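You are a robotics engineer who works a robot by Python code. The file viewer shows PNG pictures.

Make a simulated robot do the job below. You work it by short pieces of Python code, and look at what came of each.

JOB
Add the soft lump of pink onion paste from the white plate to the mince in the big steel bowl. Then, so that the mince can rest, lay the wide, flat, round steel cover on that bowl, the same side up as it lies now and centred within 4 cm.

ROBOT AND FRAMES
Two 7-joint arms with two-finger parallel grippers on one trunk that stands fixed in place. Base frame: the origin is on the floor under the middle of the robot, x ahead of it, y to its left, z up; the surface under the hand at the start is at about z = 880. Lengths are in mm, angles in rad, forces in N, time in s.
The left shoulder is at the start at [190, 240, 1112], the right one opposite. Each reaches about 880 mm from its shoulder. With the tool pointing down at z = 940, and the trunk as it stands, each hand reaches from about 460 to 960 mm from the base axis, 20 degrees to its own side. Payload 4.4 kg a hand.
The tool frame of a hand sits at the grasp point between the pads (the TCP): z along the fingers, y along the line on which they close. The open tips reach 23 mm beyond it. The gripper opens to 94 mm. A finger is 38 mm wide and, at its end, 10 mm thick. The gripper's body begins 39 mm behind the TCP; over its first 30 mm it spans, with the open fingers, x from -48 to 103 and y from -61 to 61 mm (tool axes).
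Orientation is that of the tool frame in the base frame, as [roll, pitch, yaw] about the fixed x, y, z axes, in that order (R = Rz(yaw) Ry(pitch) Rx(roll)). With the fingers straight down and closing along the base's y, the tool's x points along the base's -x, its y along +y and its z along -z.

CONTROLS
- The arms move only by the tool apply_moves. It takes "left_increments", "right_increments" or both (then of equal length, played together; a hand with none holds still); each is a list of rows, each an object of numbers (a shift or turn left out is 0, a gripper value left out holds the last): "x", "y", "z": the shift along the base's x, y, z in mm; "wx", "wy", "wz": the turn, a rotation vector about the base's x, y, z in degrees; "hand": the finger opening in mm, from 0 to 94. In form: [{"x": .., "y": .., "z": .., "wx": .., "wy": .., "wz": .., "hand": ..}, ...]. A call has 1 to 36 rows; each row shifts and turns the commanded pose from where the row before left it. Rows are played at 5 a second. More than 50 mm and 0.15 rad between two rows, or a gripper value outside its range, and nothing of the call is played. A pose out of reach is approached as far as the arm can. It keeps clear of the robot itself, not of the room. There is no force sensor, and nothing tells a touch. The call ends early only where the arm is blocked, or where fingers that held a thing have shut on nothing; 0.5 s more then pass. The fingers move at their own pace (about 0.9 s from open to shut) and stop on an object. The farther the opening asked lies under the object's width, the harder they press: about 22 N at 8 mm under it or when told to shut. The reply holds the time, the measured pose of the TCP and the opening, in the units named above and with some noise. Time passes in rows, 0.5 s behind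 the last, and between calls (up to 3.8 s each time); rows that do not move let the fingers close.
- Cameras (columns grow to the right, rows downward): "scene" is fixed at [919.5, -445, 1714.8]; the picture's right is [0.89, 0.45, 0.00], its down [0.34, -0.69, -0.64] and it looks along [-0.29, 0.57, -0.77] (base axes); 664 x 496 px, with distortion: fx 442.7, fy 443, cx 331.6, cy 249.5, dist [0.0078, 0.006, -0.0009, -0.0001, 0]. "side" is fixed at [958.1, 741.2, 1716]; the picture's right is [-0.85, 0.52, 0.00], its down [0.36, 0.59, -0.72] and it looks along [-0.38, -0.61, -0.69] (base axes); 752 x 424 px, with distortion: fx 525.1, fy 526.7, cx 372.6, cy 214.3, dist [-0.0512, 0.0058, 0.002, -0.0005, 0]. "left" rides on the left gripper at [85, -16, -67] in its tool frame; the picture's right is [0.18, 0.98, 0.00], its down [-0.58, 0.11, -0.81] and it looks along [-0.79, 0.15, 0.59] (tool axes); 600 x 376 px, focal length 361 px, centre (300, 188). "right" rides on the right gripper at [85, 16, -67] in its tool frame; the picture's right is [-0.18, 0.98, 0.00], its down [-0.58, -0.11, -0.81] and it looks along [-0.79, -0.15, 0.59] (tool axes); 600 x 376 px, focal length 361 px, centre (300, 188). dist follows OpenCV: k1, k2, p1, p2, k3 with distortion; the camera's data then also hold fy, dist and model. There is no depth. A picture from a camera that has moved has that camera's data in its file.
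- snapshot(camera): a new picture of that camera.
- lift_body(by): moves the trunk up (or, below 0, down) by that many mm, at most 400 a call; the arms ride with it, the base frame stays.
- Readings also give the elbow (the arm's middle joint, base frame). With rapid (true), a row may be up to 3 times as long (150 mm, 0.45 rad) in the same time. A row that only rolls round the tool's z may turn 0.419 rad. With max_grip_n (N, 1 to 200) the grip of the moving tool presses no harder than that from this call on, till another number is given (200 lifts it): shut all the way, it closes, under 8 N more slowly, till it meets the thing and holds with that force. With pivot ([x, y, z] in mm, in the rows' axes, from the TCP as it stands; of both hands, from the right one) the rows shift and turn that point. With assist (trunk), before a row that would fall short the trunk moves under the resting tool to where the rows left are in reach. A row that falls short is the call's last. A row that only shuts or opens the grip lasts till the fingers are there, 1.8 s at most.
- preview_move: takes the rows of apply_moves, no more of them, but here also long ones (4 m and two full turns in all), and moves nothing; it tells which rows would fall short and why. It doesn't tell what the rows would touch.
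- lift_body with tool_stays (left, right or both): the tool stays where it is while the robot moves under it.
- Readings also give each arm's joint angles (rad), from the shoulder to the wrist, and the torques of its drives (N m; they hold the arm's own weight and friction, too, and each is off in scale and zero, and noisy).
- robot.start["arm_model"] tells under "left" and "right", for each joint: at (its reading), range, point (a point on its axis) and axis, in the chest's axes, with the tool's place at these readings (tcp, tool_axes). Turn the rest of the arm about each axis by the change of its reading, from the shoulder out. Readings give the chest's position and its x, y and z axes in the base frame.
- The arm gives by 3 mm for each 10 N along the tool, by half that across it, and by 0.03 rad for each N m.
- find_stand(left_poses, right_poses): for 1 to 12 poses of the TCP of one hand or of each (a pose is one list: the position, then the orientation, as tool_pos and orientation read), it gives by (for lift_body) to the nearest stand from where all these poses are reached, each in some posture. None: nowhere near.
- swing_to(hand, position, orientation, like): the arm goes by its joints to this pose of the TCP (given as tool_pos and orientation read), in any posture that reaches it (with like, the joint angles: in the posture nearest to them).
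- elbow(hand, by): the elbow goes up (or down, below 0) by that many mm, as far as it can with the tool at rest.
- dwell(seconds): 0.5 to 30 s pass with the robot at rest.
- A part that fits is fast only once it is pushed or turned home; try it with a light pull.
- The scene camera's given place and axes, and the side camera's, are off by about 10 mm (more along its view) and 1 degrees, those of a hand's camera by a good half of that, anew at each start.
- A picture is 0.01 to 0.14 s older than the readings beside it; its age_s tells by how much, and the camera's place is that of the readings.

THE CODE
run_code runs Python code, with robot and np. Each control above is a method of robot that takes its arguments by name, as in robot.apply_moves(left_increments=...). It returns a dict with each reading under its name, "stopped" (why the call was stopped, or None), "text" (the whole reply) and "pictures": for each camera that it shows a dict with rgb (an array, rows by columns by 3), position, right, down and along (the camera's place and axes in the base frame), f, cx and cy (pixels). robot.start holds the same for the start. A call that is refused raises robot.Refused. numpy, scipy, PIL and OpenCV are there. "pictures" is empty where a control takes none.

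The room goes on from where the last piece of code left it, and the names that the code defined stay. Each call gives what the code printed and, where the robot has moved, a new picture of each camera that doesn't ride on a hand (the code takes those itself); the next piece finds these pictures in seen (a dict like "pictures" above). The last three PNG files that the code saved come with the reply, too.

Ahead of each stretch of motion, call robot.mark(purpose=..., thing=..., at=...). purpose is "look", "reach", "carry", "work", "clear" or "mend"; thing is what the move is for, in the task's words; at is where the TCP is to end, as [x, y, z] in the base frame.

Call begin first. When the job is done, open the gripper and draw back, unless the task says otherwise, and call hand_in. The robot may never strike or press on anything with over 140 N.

Request:
begin()

```text
The code runs in /workdir/runs/start0.
time_s: 0.0
left_tool_pos: [504.1, 427.1, 1200.3]
left_orientation: [-3.141, 0.001, 3.14]
left_grip_width: 94.0
left_joint angles: [1.312, 2.098, -0.433, 1.998, -0.991, 1.773, -2.599]
left_joint torques: [7.41, 13.85, 9.58, -3.97, -0.01, 0.14, 0.13]
left_elbow: [203.5, 578.5, 1277.7]
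right_tool_pos: [517.7, -109.4, 1234.1]
right_orientation: [-3.141, 0.0, -3.14]
right_grip_width: 94.0
right_joint angles: [2.126, 1.065, -0.778, 2.018, -1.033, 2.011, -1.522]
right_joint torques: [17.02, 3.33, 6.83, -2.93, 0.04, -0.01, 0.01]
right_elbow: [505.0, -415.9, 1233.1]
trunk travel left (down, up): [-124.0, 264.0]
chest position: [145.7, 0.3, 1116.5]
chest axes: [[0.8944, 0.0, -0.4472], [0.0, 1.0, 0.0], [0.4472, 0.0, 0.8944]]
at 0 s; pictures: scene, side
```

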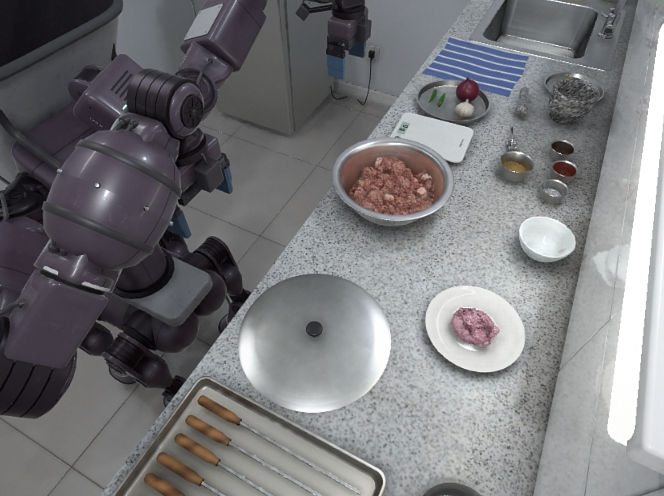

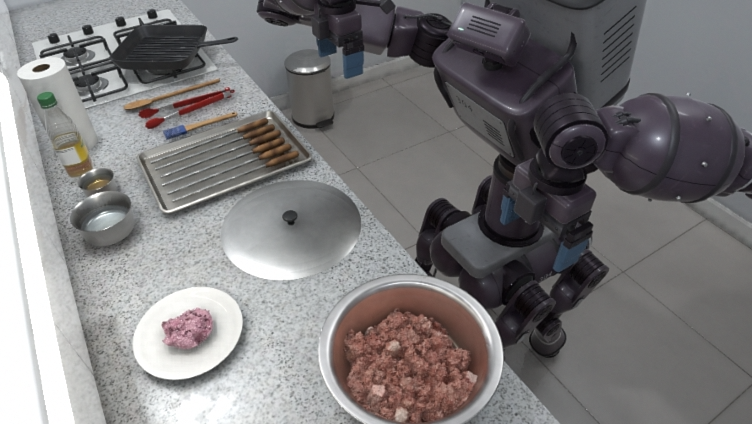

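```python
import numpy as np, cv2
from PIL import Image
st=robot.start
print(st.keys())
for k,p in st['pictures'].items():
    print(k,{a:b for a,b in p.items() if a!='rgb'})
    Image.fromarray(p['rgb']).save(k+'0.png')
print(st['arm_model'])
def crop(p,box,s,name):
    im=Image.fromarray(p['rgb']).crop(box); im=im.resize((im.width*s,im.height*s),Image.BICUBIC); im.save(name)
crop(st['pictures']['scene'],(220,120,560,430),4,'a.png')
crop(st['pictures']['side'],(120,160,520,424),4,'b.png')
```

```text
dict_keys(['stopped', 'text', 'time_s', 'left_tool_pos', 'left_orientation', 'left_grip_width', 'left_joint angles', 'left_joint torques', 'left_elbow', 'right_tool_pos', 'right_orientation', 'right_grip_width', 'right_joint angles', 'right_joint torques', 'right_elbow', 'trunk travel left (down, up)', 'chest position', 'chest axes', 'pictures', 'arm_model'])
scene {'position': array([ 919.5, -445. , 1714.8]), 'right': array([0.8943, 0.4474, 0.    ]), 'down': array([ 0.3444, -0.6883, -0.6385]), 'along': array([-0.2857,  0.571 , -0.7697]), 'f': 442.7, 'cx': 331.6, 'cy': 249.5, 'fy': 443.0, 'dist': array([ 0.0078,  0.006 , -0.0009, -0.0001,  0.    ]), 'model': 'radial', 'age_s': 0.084}
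right {'position': array([ 434.9,  -93.1, 1299.7]), 'right': array([ 1.841e-01,  9.829e-01, -6.000e-04]), 'down': array([ 0.5825, -0.1087,  0.8056]), 'along': array([ 0.7917, -0.1486, -0.5925]), 'f': 360.7, 'cx': 300.0, 'cy': 188.0, 'age_s': 0.042}
left {'position': array([ 420.5,  411. , 1266.6]), 'right': array([-1.843e-01,  9.829e-01,  3.000e-04]), 'down': array([0.5804, 0.1086, 0.8071]), 'along': array([ 0.7932,  0.1489, -0.5905]), 'f': 360.7, 'cx': 300.0, 'cy': 188.0, 'age_s': 0.034}
side {'position': array([ 958.1,  741.2, 1716. ]), 'right': array([-0.8537,  0.5208,  0.    ]), 'down': array([ 0.3614,  0.5924, -0.72  ]), 'along': array([-0.375 , -0.6147, -0.6939]), 'f': 525.1, 'cx': 372.6, 'cy': 214.3, 'fy': 526.7, 'dist': array([-0.0512,  0.0058,  0.002 , -0.0005,  0.    ]), 'model': 'radial', 'age_s': 0.084}
{'left': {'at': [1.31214, 2.09823, -0.43284, 1.99858, -0.9917, 1.77273, -2.59949], 'range': [[-1.15192, 2.96706], [-0.40143, 2.56563], [-2.56563, 2.56563], [0.03491, 2.51327], [-2.86234, 2.86234], [-2.00713, 2.00713], [-3.00197, 3.00197]], 'point': [[20.0, 170.8, 0.0], [41.1, 240.0, 15.5], [16.6, 342.6, 54.1], [-20.6, 577.7, 168.2], [54.5, 546.4, 249.6], [209.9, 427.8, 380.0], [234.5, 427.7, 330.8]], 'axis': [[0.0, -0.9553, -0.2955], [0.2558, -0.2857, 0.9236], [0.2179, -0.9137, -0.343], [0.7477, 0.3822, -0.543], [-0.6611, 0.5048, -0.5551], [0.4611, 0.857, 0.2301], [-0.4472, 0.0004, 0.8944]], 'slides': [False, False, False, False, False, False, False], 'tcp': [282.3, 427.7, 235.1], 'tool_axes': [[-0.8944, -0.0006, -0.4472], [-0.0004, 1.0, -0.0006], [0.4472, -0.0004, -0.8944]]}, 'right': {'at': [2.12511, 1.065, -0.77911, 2.01847, -1.03306, 2.00992, -1.52123], 'range': [[-1.15192, 2.96706], [-0.40143, 2.56563], [-2.56563, 2.56563], [0.03491, 2.51327], [-2.86234,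 2.86234], [-2.00713, 2.00713], [-3.00197, 3.00197]], 'point': [[20.0, -170.8, 0.0], [38.6, -234.9, 31.9], [107.5, -296.6, 95.6], [269.5, -417.2, 265.6], [262.1, -322.8, 331.0], [208.0, -110.4, 415.8], [232.6, -110.4, 366.6]], 'axis': [[0.0, -0.9553, 0.2955], [0.5264, -0.2513, -0.8123], [0.6134, -0.5494, 0.5674], [-0.7888, -0.3904, 0.4747], [-0.2301, 0.9037, 0.361], [-0.8935, -0.0492, -0.4463], [0.4468, 0.0006, -0.8946]], 'slides': [False, False, False, False, False, False, False], 'tcp': [280.4, -110.3, 270.9], 'tool_axes': [[-0.8946, 0.0003, -0.4468], [0.0, 1.0, 0.0007], [0.4468, 0.0006, -0.8946]]}}
at 0 s; pictures: side0.png, a.png, b.png
```

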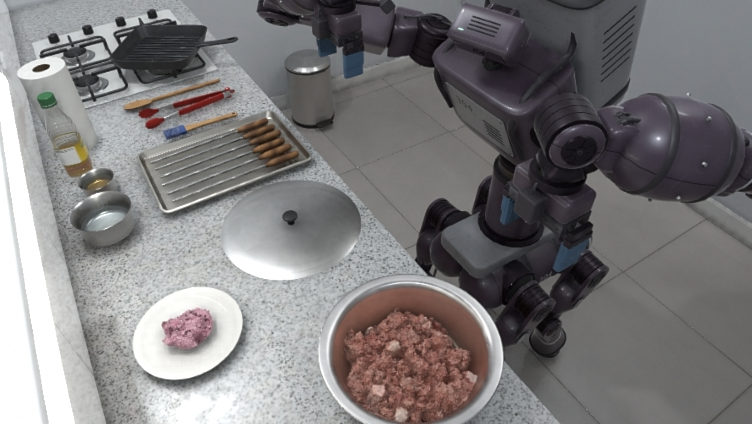

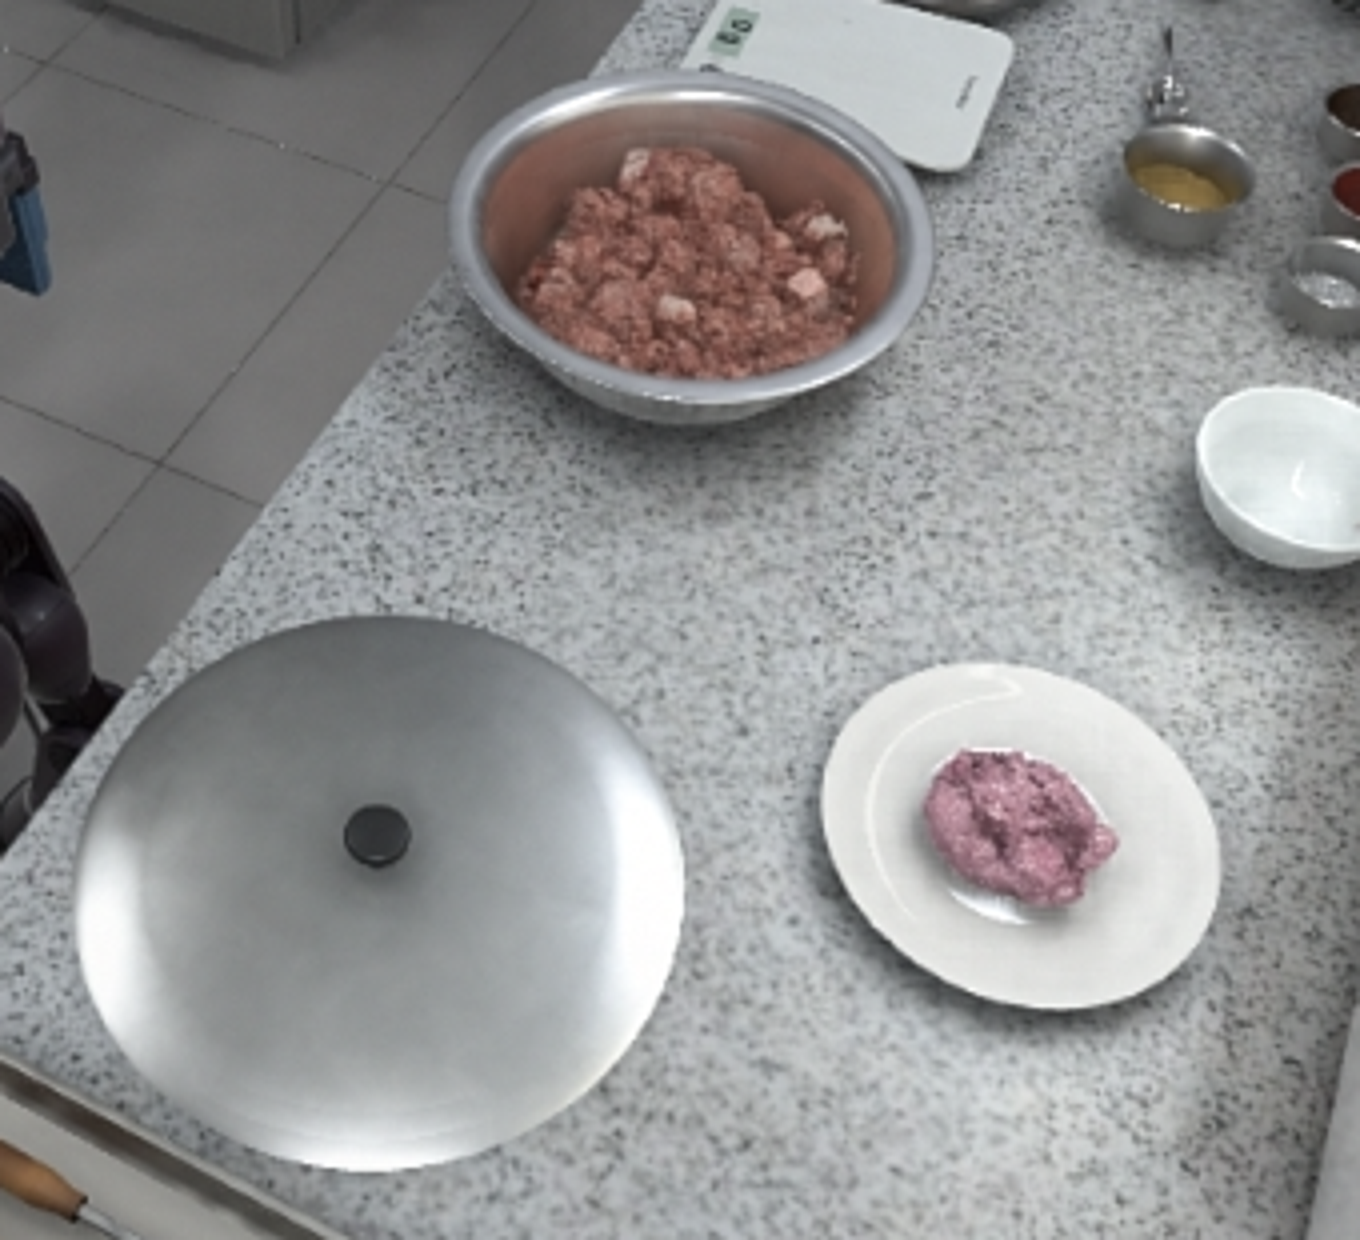

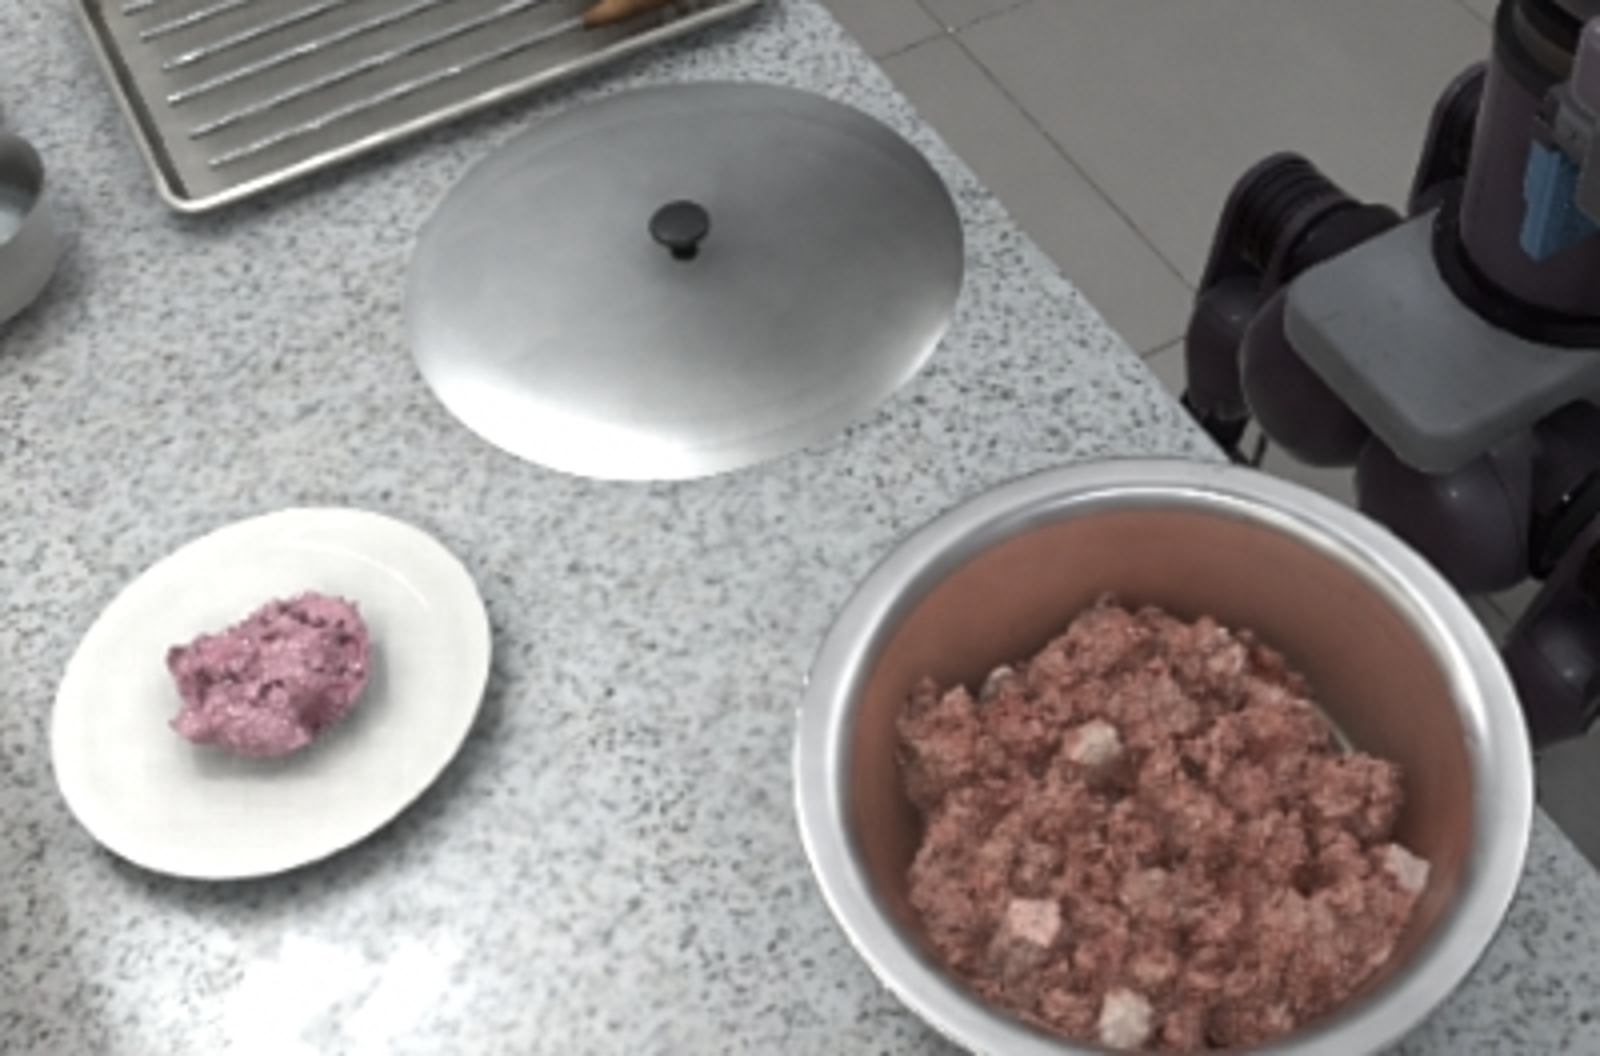

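```python
from scipy.optimize import least_squares
from scipy.spatial.transform import Rotation as Rot
def KD(p):
    K=np.array([[p['f'],0,p['cx']],[0,p.get('fy',p['f']),p['cy']],[0,0,1.]])
    return K,np.array(p.get('dist',np.zeros(5)),float)
def Rm(p): return np.array([p['right'],p['down'],p['along']],float)
def ray(p,uv):
    K,D=KD(p); n=cv2.undistortPoints(np.array(uv,float).reshape(-1,1,2),K,D).reshape(-1,2)
    d=np.c_[n,np.ones(len(n))]@Rm(p); d/=np.linalg.norm(d,axis=1)[:,None]
    return d
def proj(p,X):
    K,D=KD(p); X=np.array(X,float).reshape(-1,3)
    Xc=(X-p['position'])@Rm(p).T
    return cv2.projectPoints(Xc,np.zeros(3),np.zeros(3),K,D)[0].reshape(-1,2)
def onz(p,uv,z):
    d=ray(p,uv); t=(z-p['position'][2])/d[:,2]; return p['position']+d*t[:,None]
def tri(obs):
    A=np.zeros((3,3));b=np.zeros(3);L=[]
    for p,uv in obs:
        d=ray(p,uv)[0];M=np.eye(3)-np.outer(d,d);A+=M;b+=M@p['position'];L.append((M,p['position']))
    X=np.linalg.solve(A,b)
    return X,[np.linalg.norm(M@(X-o)) for M,o in L]
np.set_printoptions(precision=2,suppress=True)
S=st['pictures']['scene'];D_=st['pictures']['side']
a=lambda u,v:(220+(u+.5)/4-.5,120+(v+.5)/4-.5)
b=lambda u,v:(120+(u+.5)/4-.5,160+(v+.5)/4-.5)
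print('knob',tri([(S,a(377,832)),(D_,b(680,220))]))
print('lump',tri([(S,a(1018,822)),(D_,b(270,672))]))
print('fat1',tri([(S,a(804,281)),(D_,b(1033,920))]))
print('fat2',tri([(S,a(677,305)),(D_,b(1097,742))]))
print('fat3',tri([(S,a(824,226)),(D_,b(1125,1015))]))
for k in('left','right'):
    crop(st['pictures'][k],(0,0,600,376),2,k+'.png')
```

```text
knob (array([684.22, -56.49, 920.93]), [np.float64(0.6362573823700364), np.float64(0.6362573823698658)])
lump (array([969.97, 102.89, 909.1 ]), [np.float64(5.268200336056957), np.float64(5.268200336057168)])
fat1 (array([745.02, 402.58, 946.47]), [np.float64(3.3112055345818154), np.float64(3.311205534581931)])
fat2 (array([680.06, 347.87, 945.26]), [np.float64(3.994241862476577), np.float64(3.9942418624765343)])
fat3 (array([738.28, 455.24, 949.65]), [np.float64(4.941763718702469), np.float64(4.941763718702536)])
at 0 s; pictures: left.png, right.png
```

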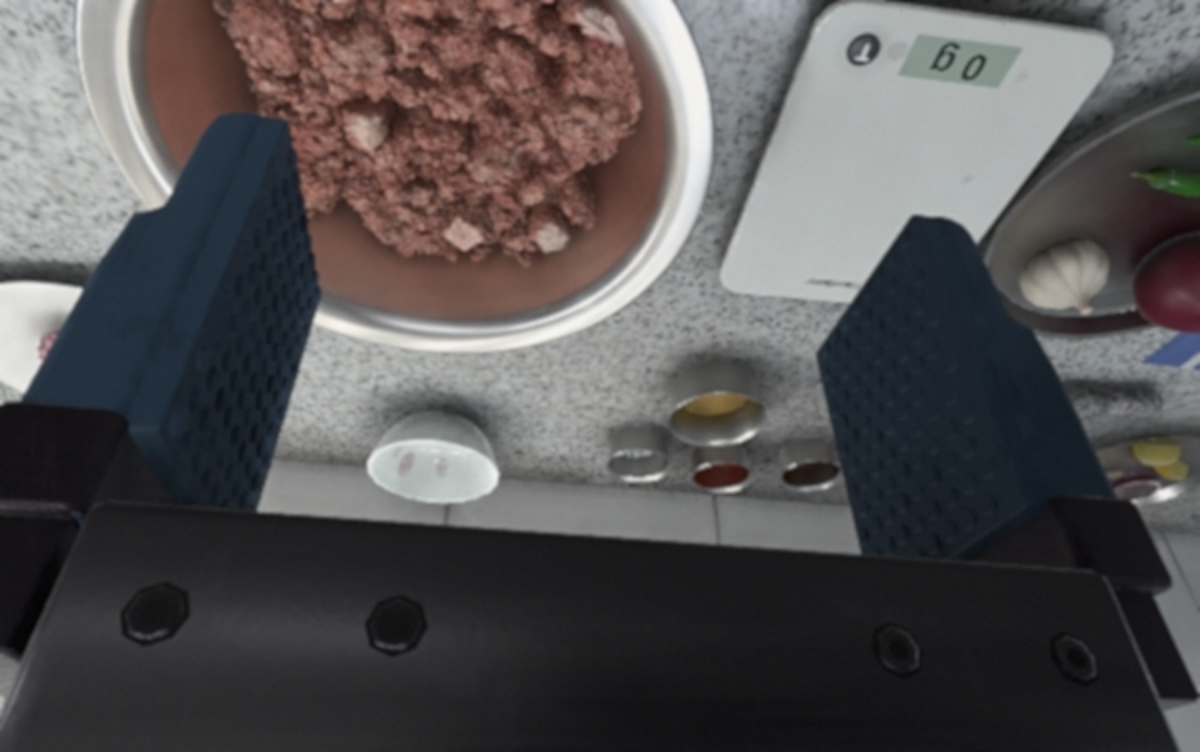

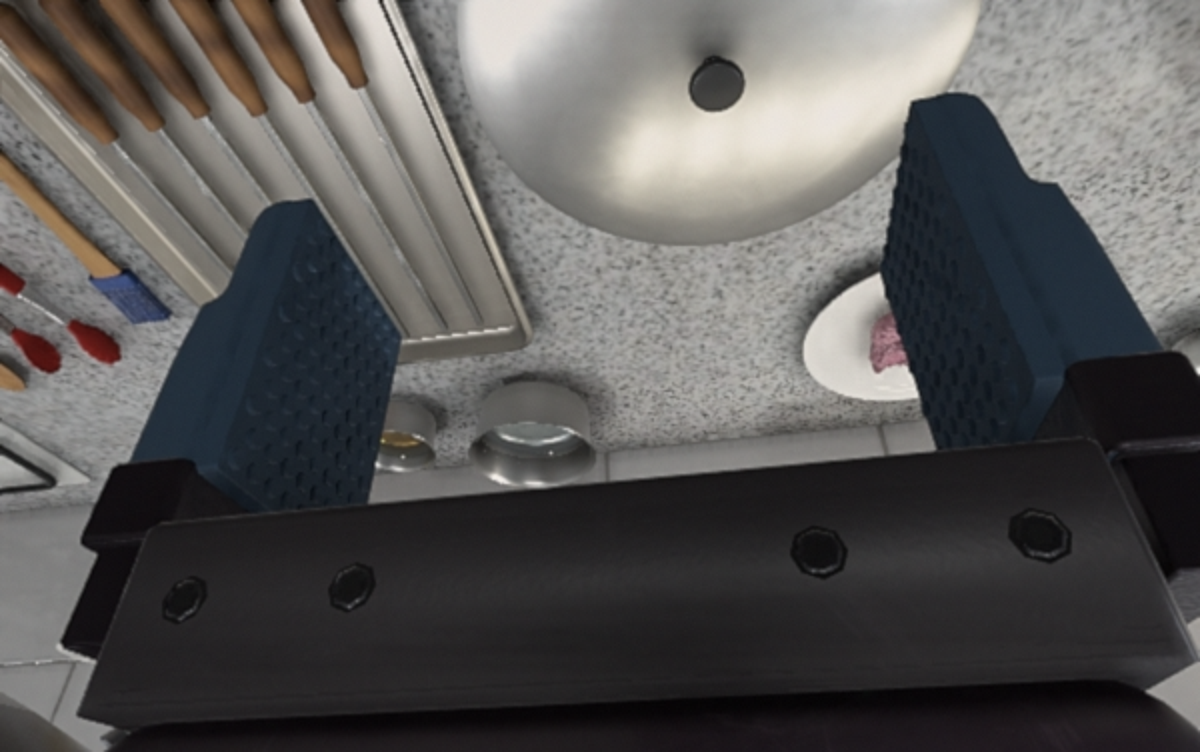

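```python
crop(S,(380,60,620,270),6,'a.png')
crop(D_,(60,70,330,255),6,'b.png')
im=Image.new('RGB',(1600,1200))
def cr(p,box,s):
    i=Image.fromarray(p['rgb']).crop(box); return i.resize((i.width*s,i.height*s),Image.BICUBIC)
im.paste(cr(S,(300,20,400,95),8),(0,0))
im.paste(cr(S,(150,165,250,240),8),(800,0))
im.paste(cr(D_,(290,15,390,90),8),(0,600))
im.paste(cr(D_,(495,195,595,270),8),(800,600))
im.save('c.png')
```

```text
at 0 s; pictures: a.png, b.png, c.png
```

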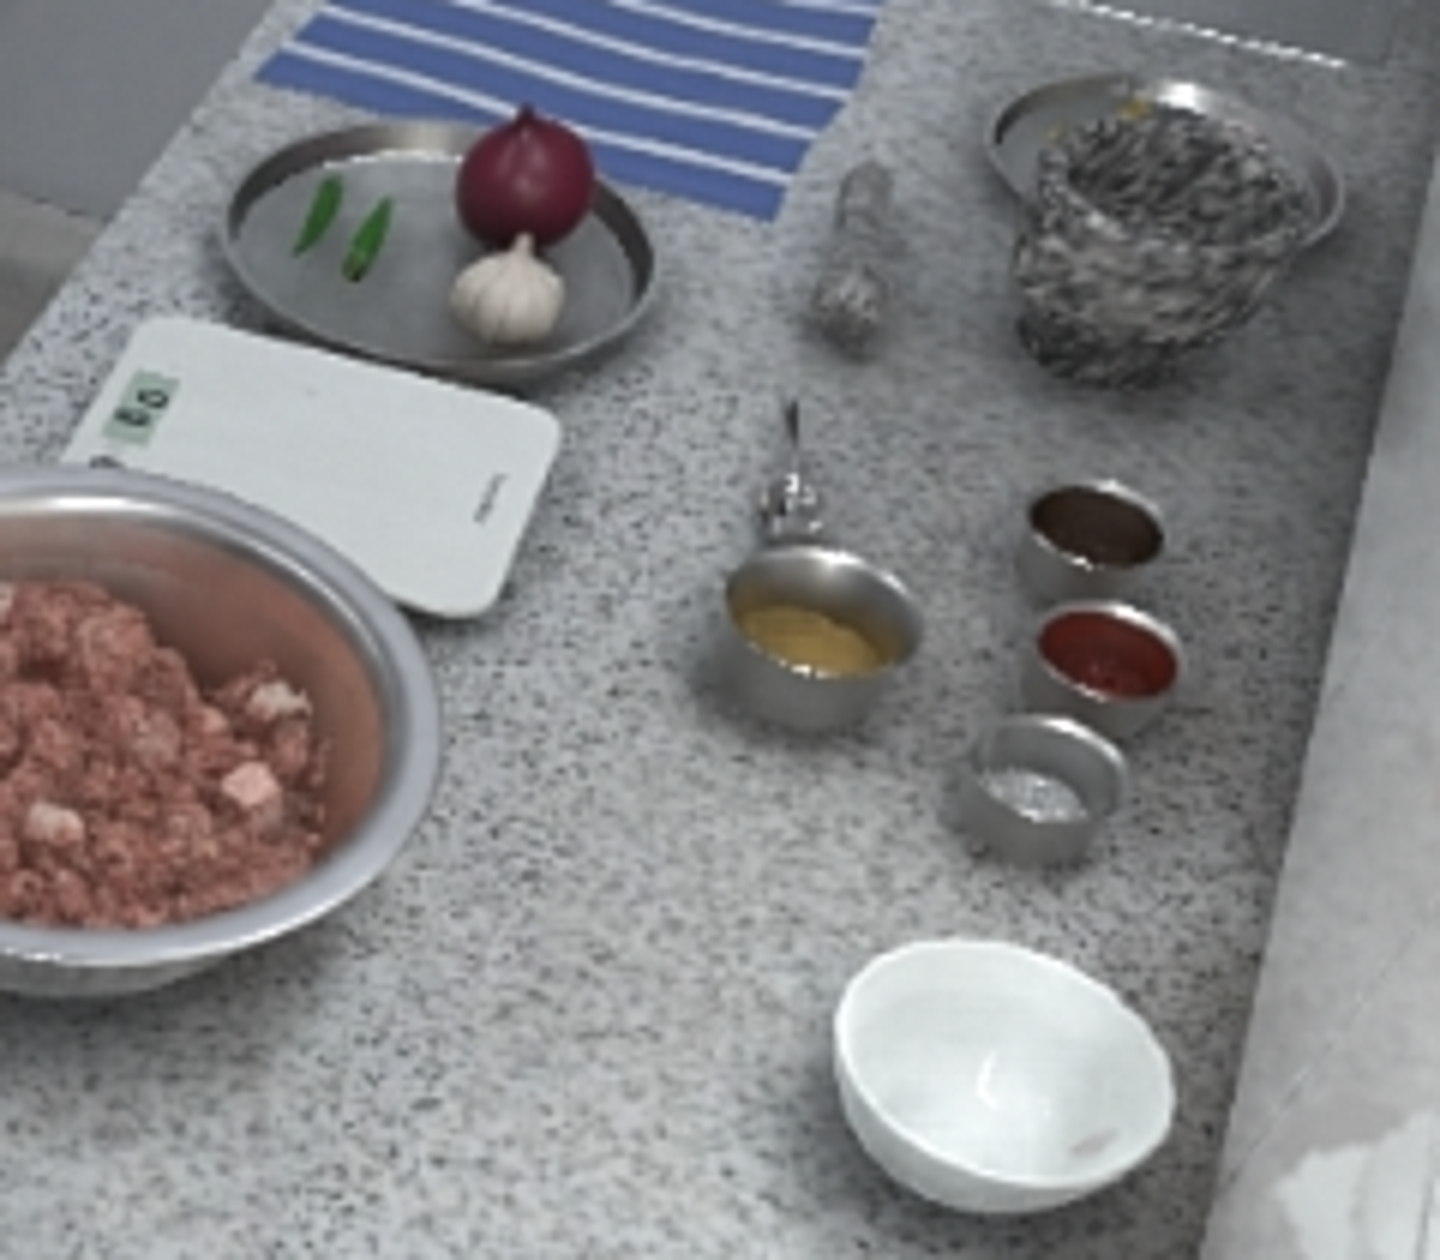

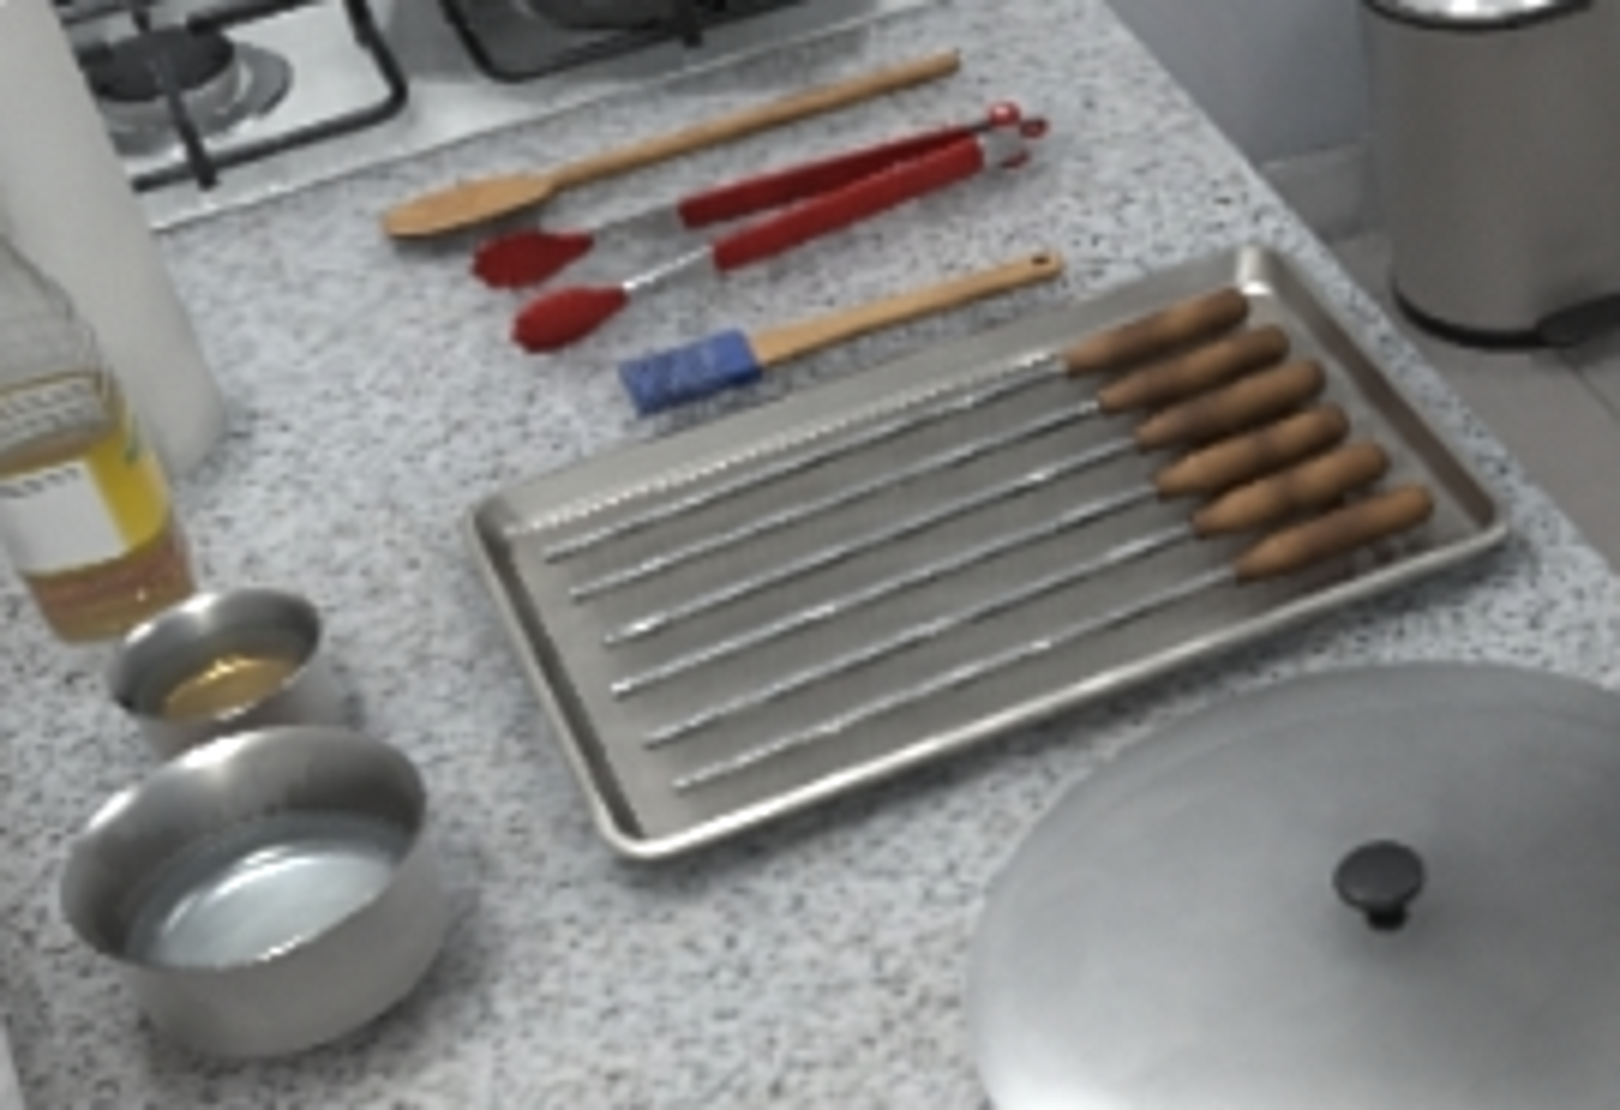

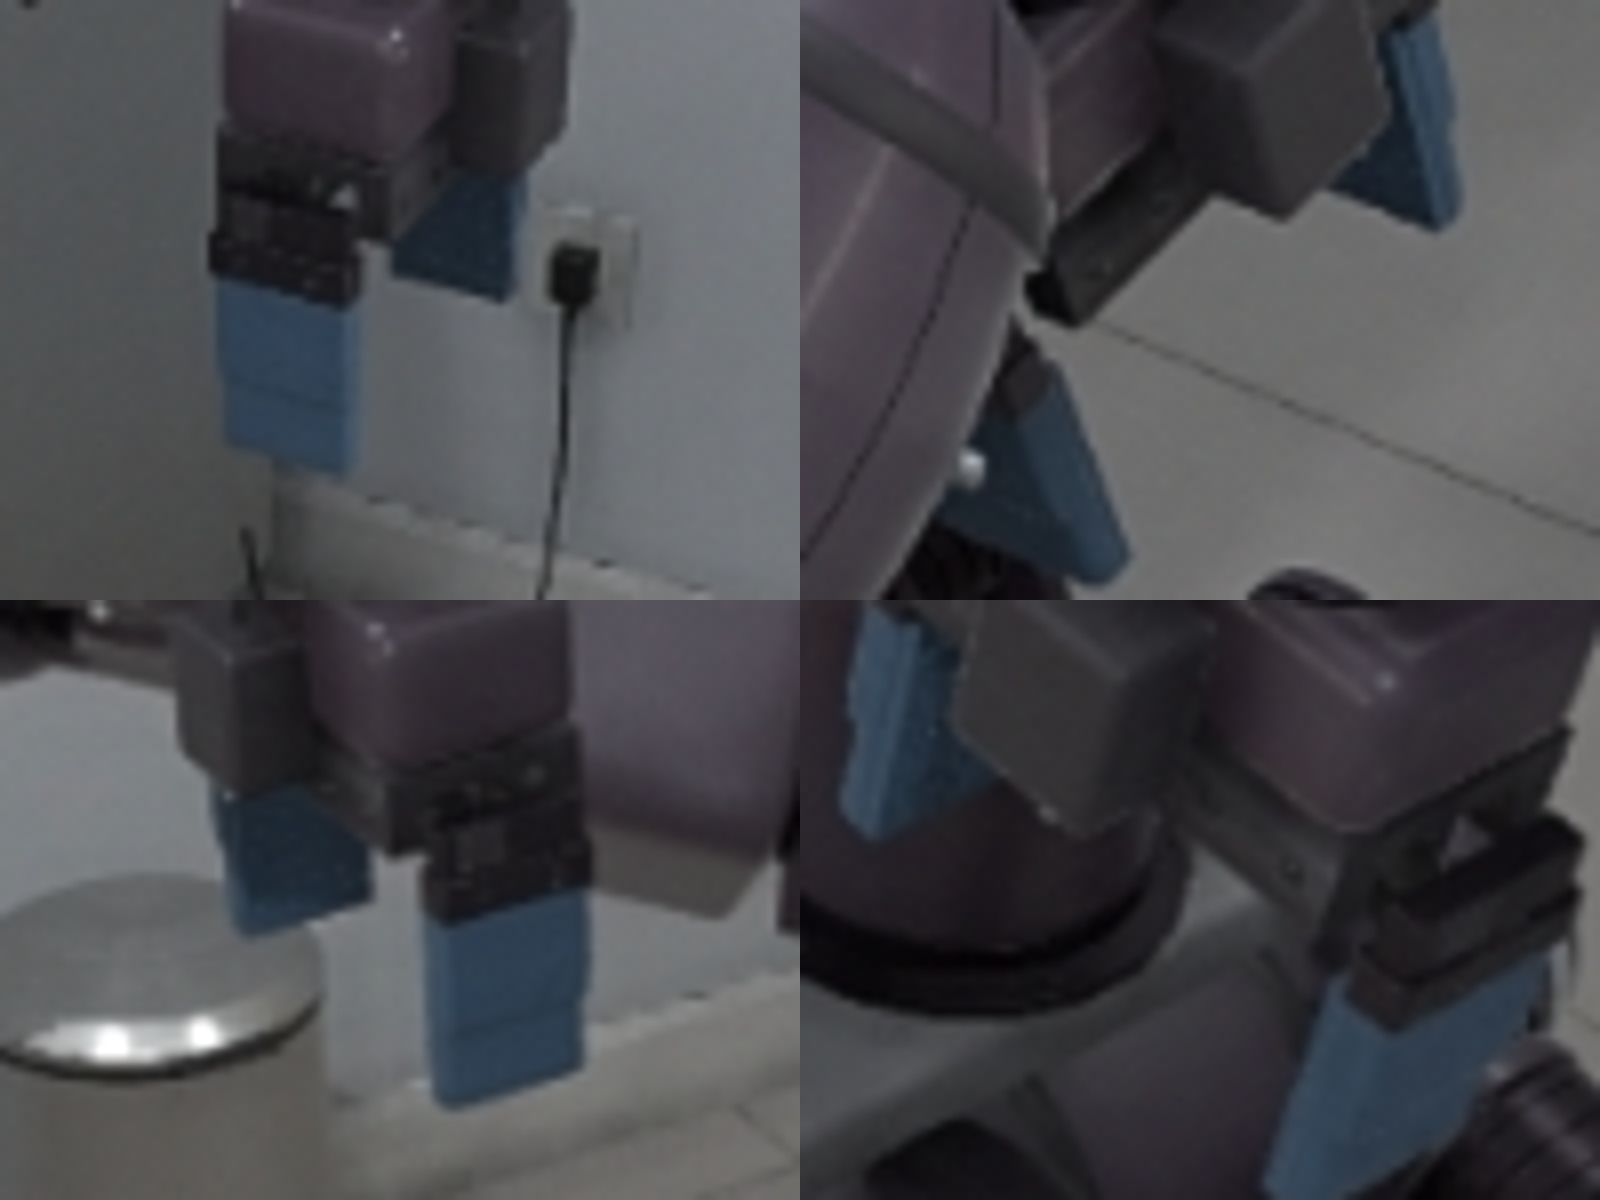

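```python
from PIL import ImageDraw
def toolT(r,h):
    return np.array(r[h+'_tool_pos'],float),Rot.from_euler('xyz',r[h+'_orientation']).as_matrix(),r[h+'_grip_width']
def fingers(r,h):
    P,R,w=toolT(r,h);out=[]
    for s in(-1,1):
        q=np.array([[-19,s*w/2,23],[19,s*w/2,23],[19,s*(w/2+10),23],[-19,s*(w/2+10),23],[-19,s*w/2,23]])
        out.append(P+q@R.T)
    return out
def crd(p,box,s,polys,col='red'):
    i=cr(p,box,s);d=ImageDraw.Draw(i)
    for q in polys:
        uv=(proj(p,q)-np.array(box[:2])+.5)*s-.5
        d.line([tuple(x) for x in uv],fill=col,width=1)
    return i
F=fingers(st,'left')+fingers(st,'right')
im=Image.new('RGB',(1600,1200))
im.paste(crd(S,(300,20,400,95),8,F),(0,0))
im.paste(crd(S,(150,175,250,250),8,F),(800,0))
im.paste(crd(D_,(290,15,390,90),8,F),(0,600))
im.paste(crd(D_,(495,210,595,285),8,F),(800,600))
im.save('c.png')
crd(st['pictures']['left'],(0,0,600,376),3,fingers(st,'left')).save('left.png')
crop(S,(130,370,400,496),6,'a.png')
```

```text
at 0 s; pictures: c.png, left.png, a.png
```

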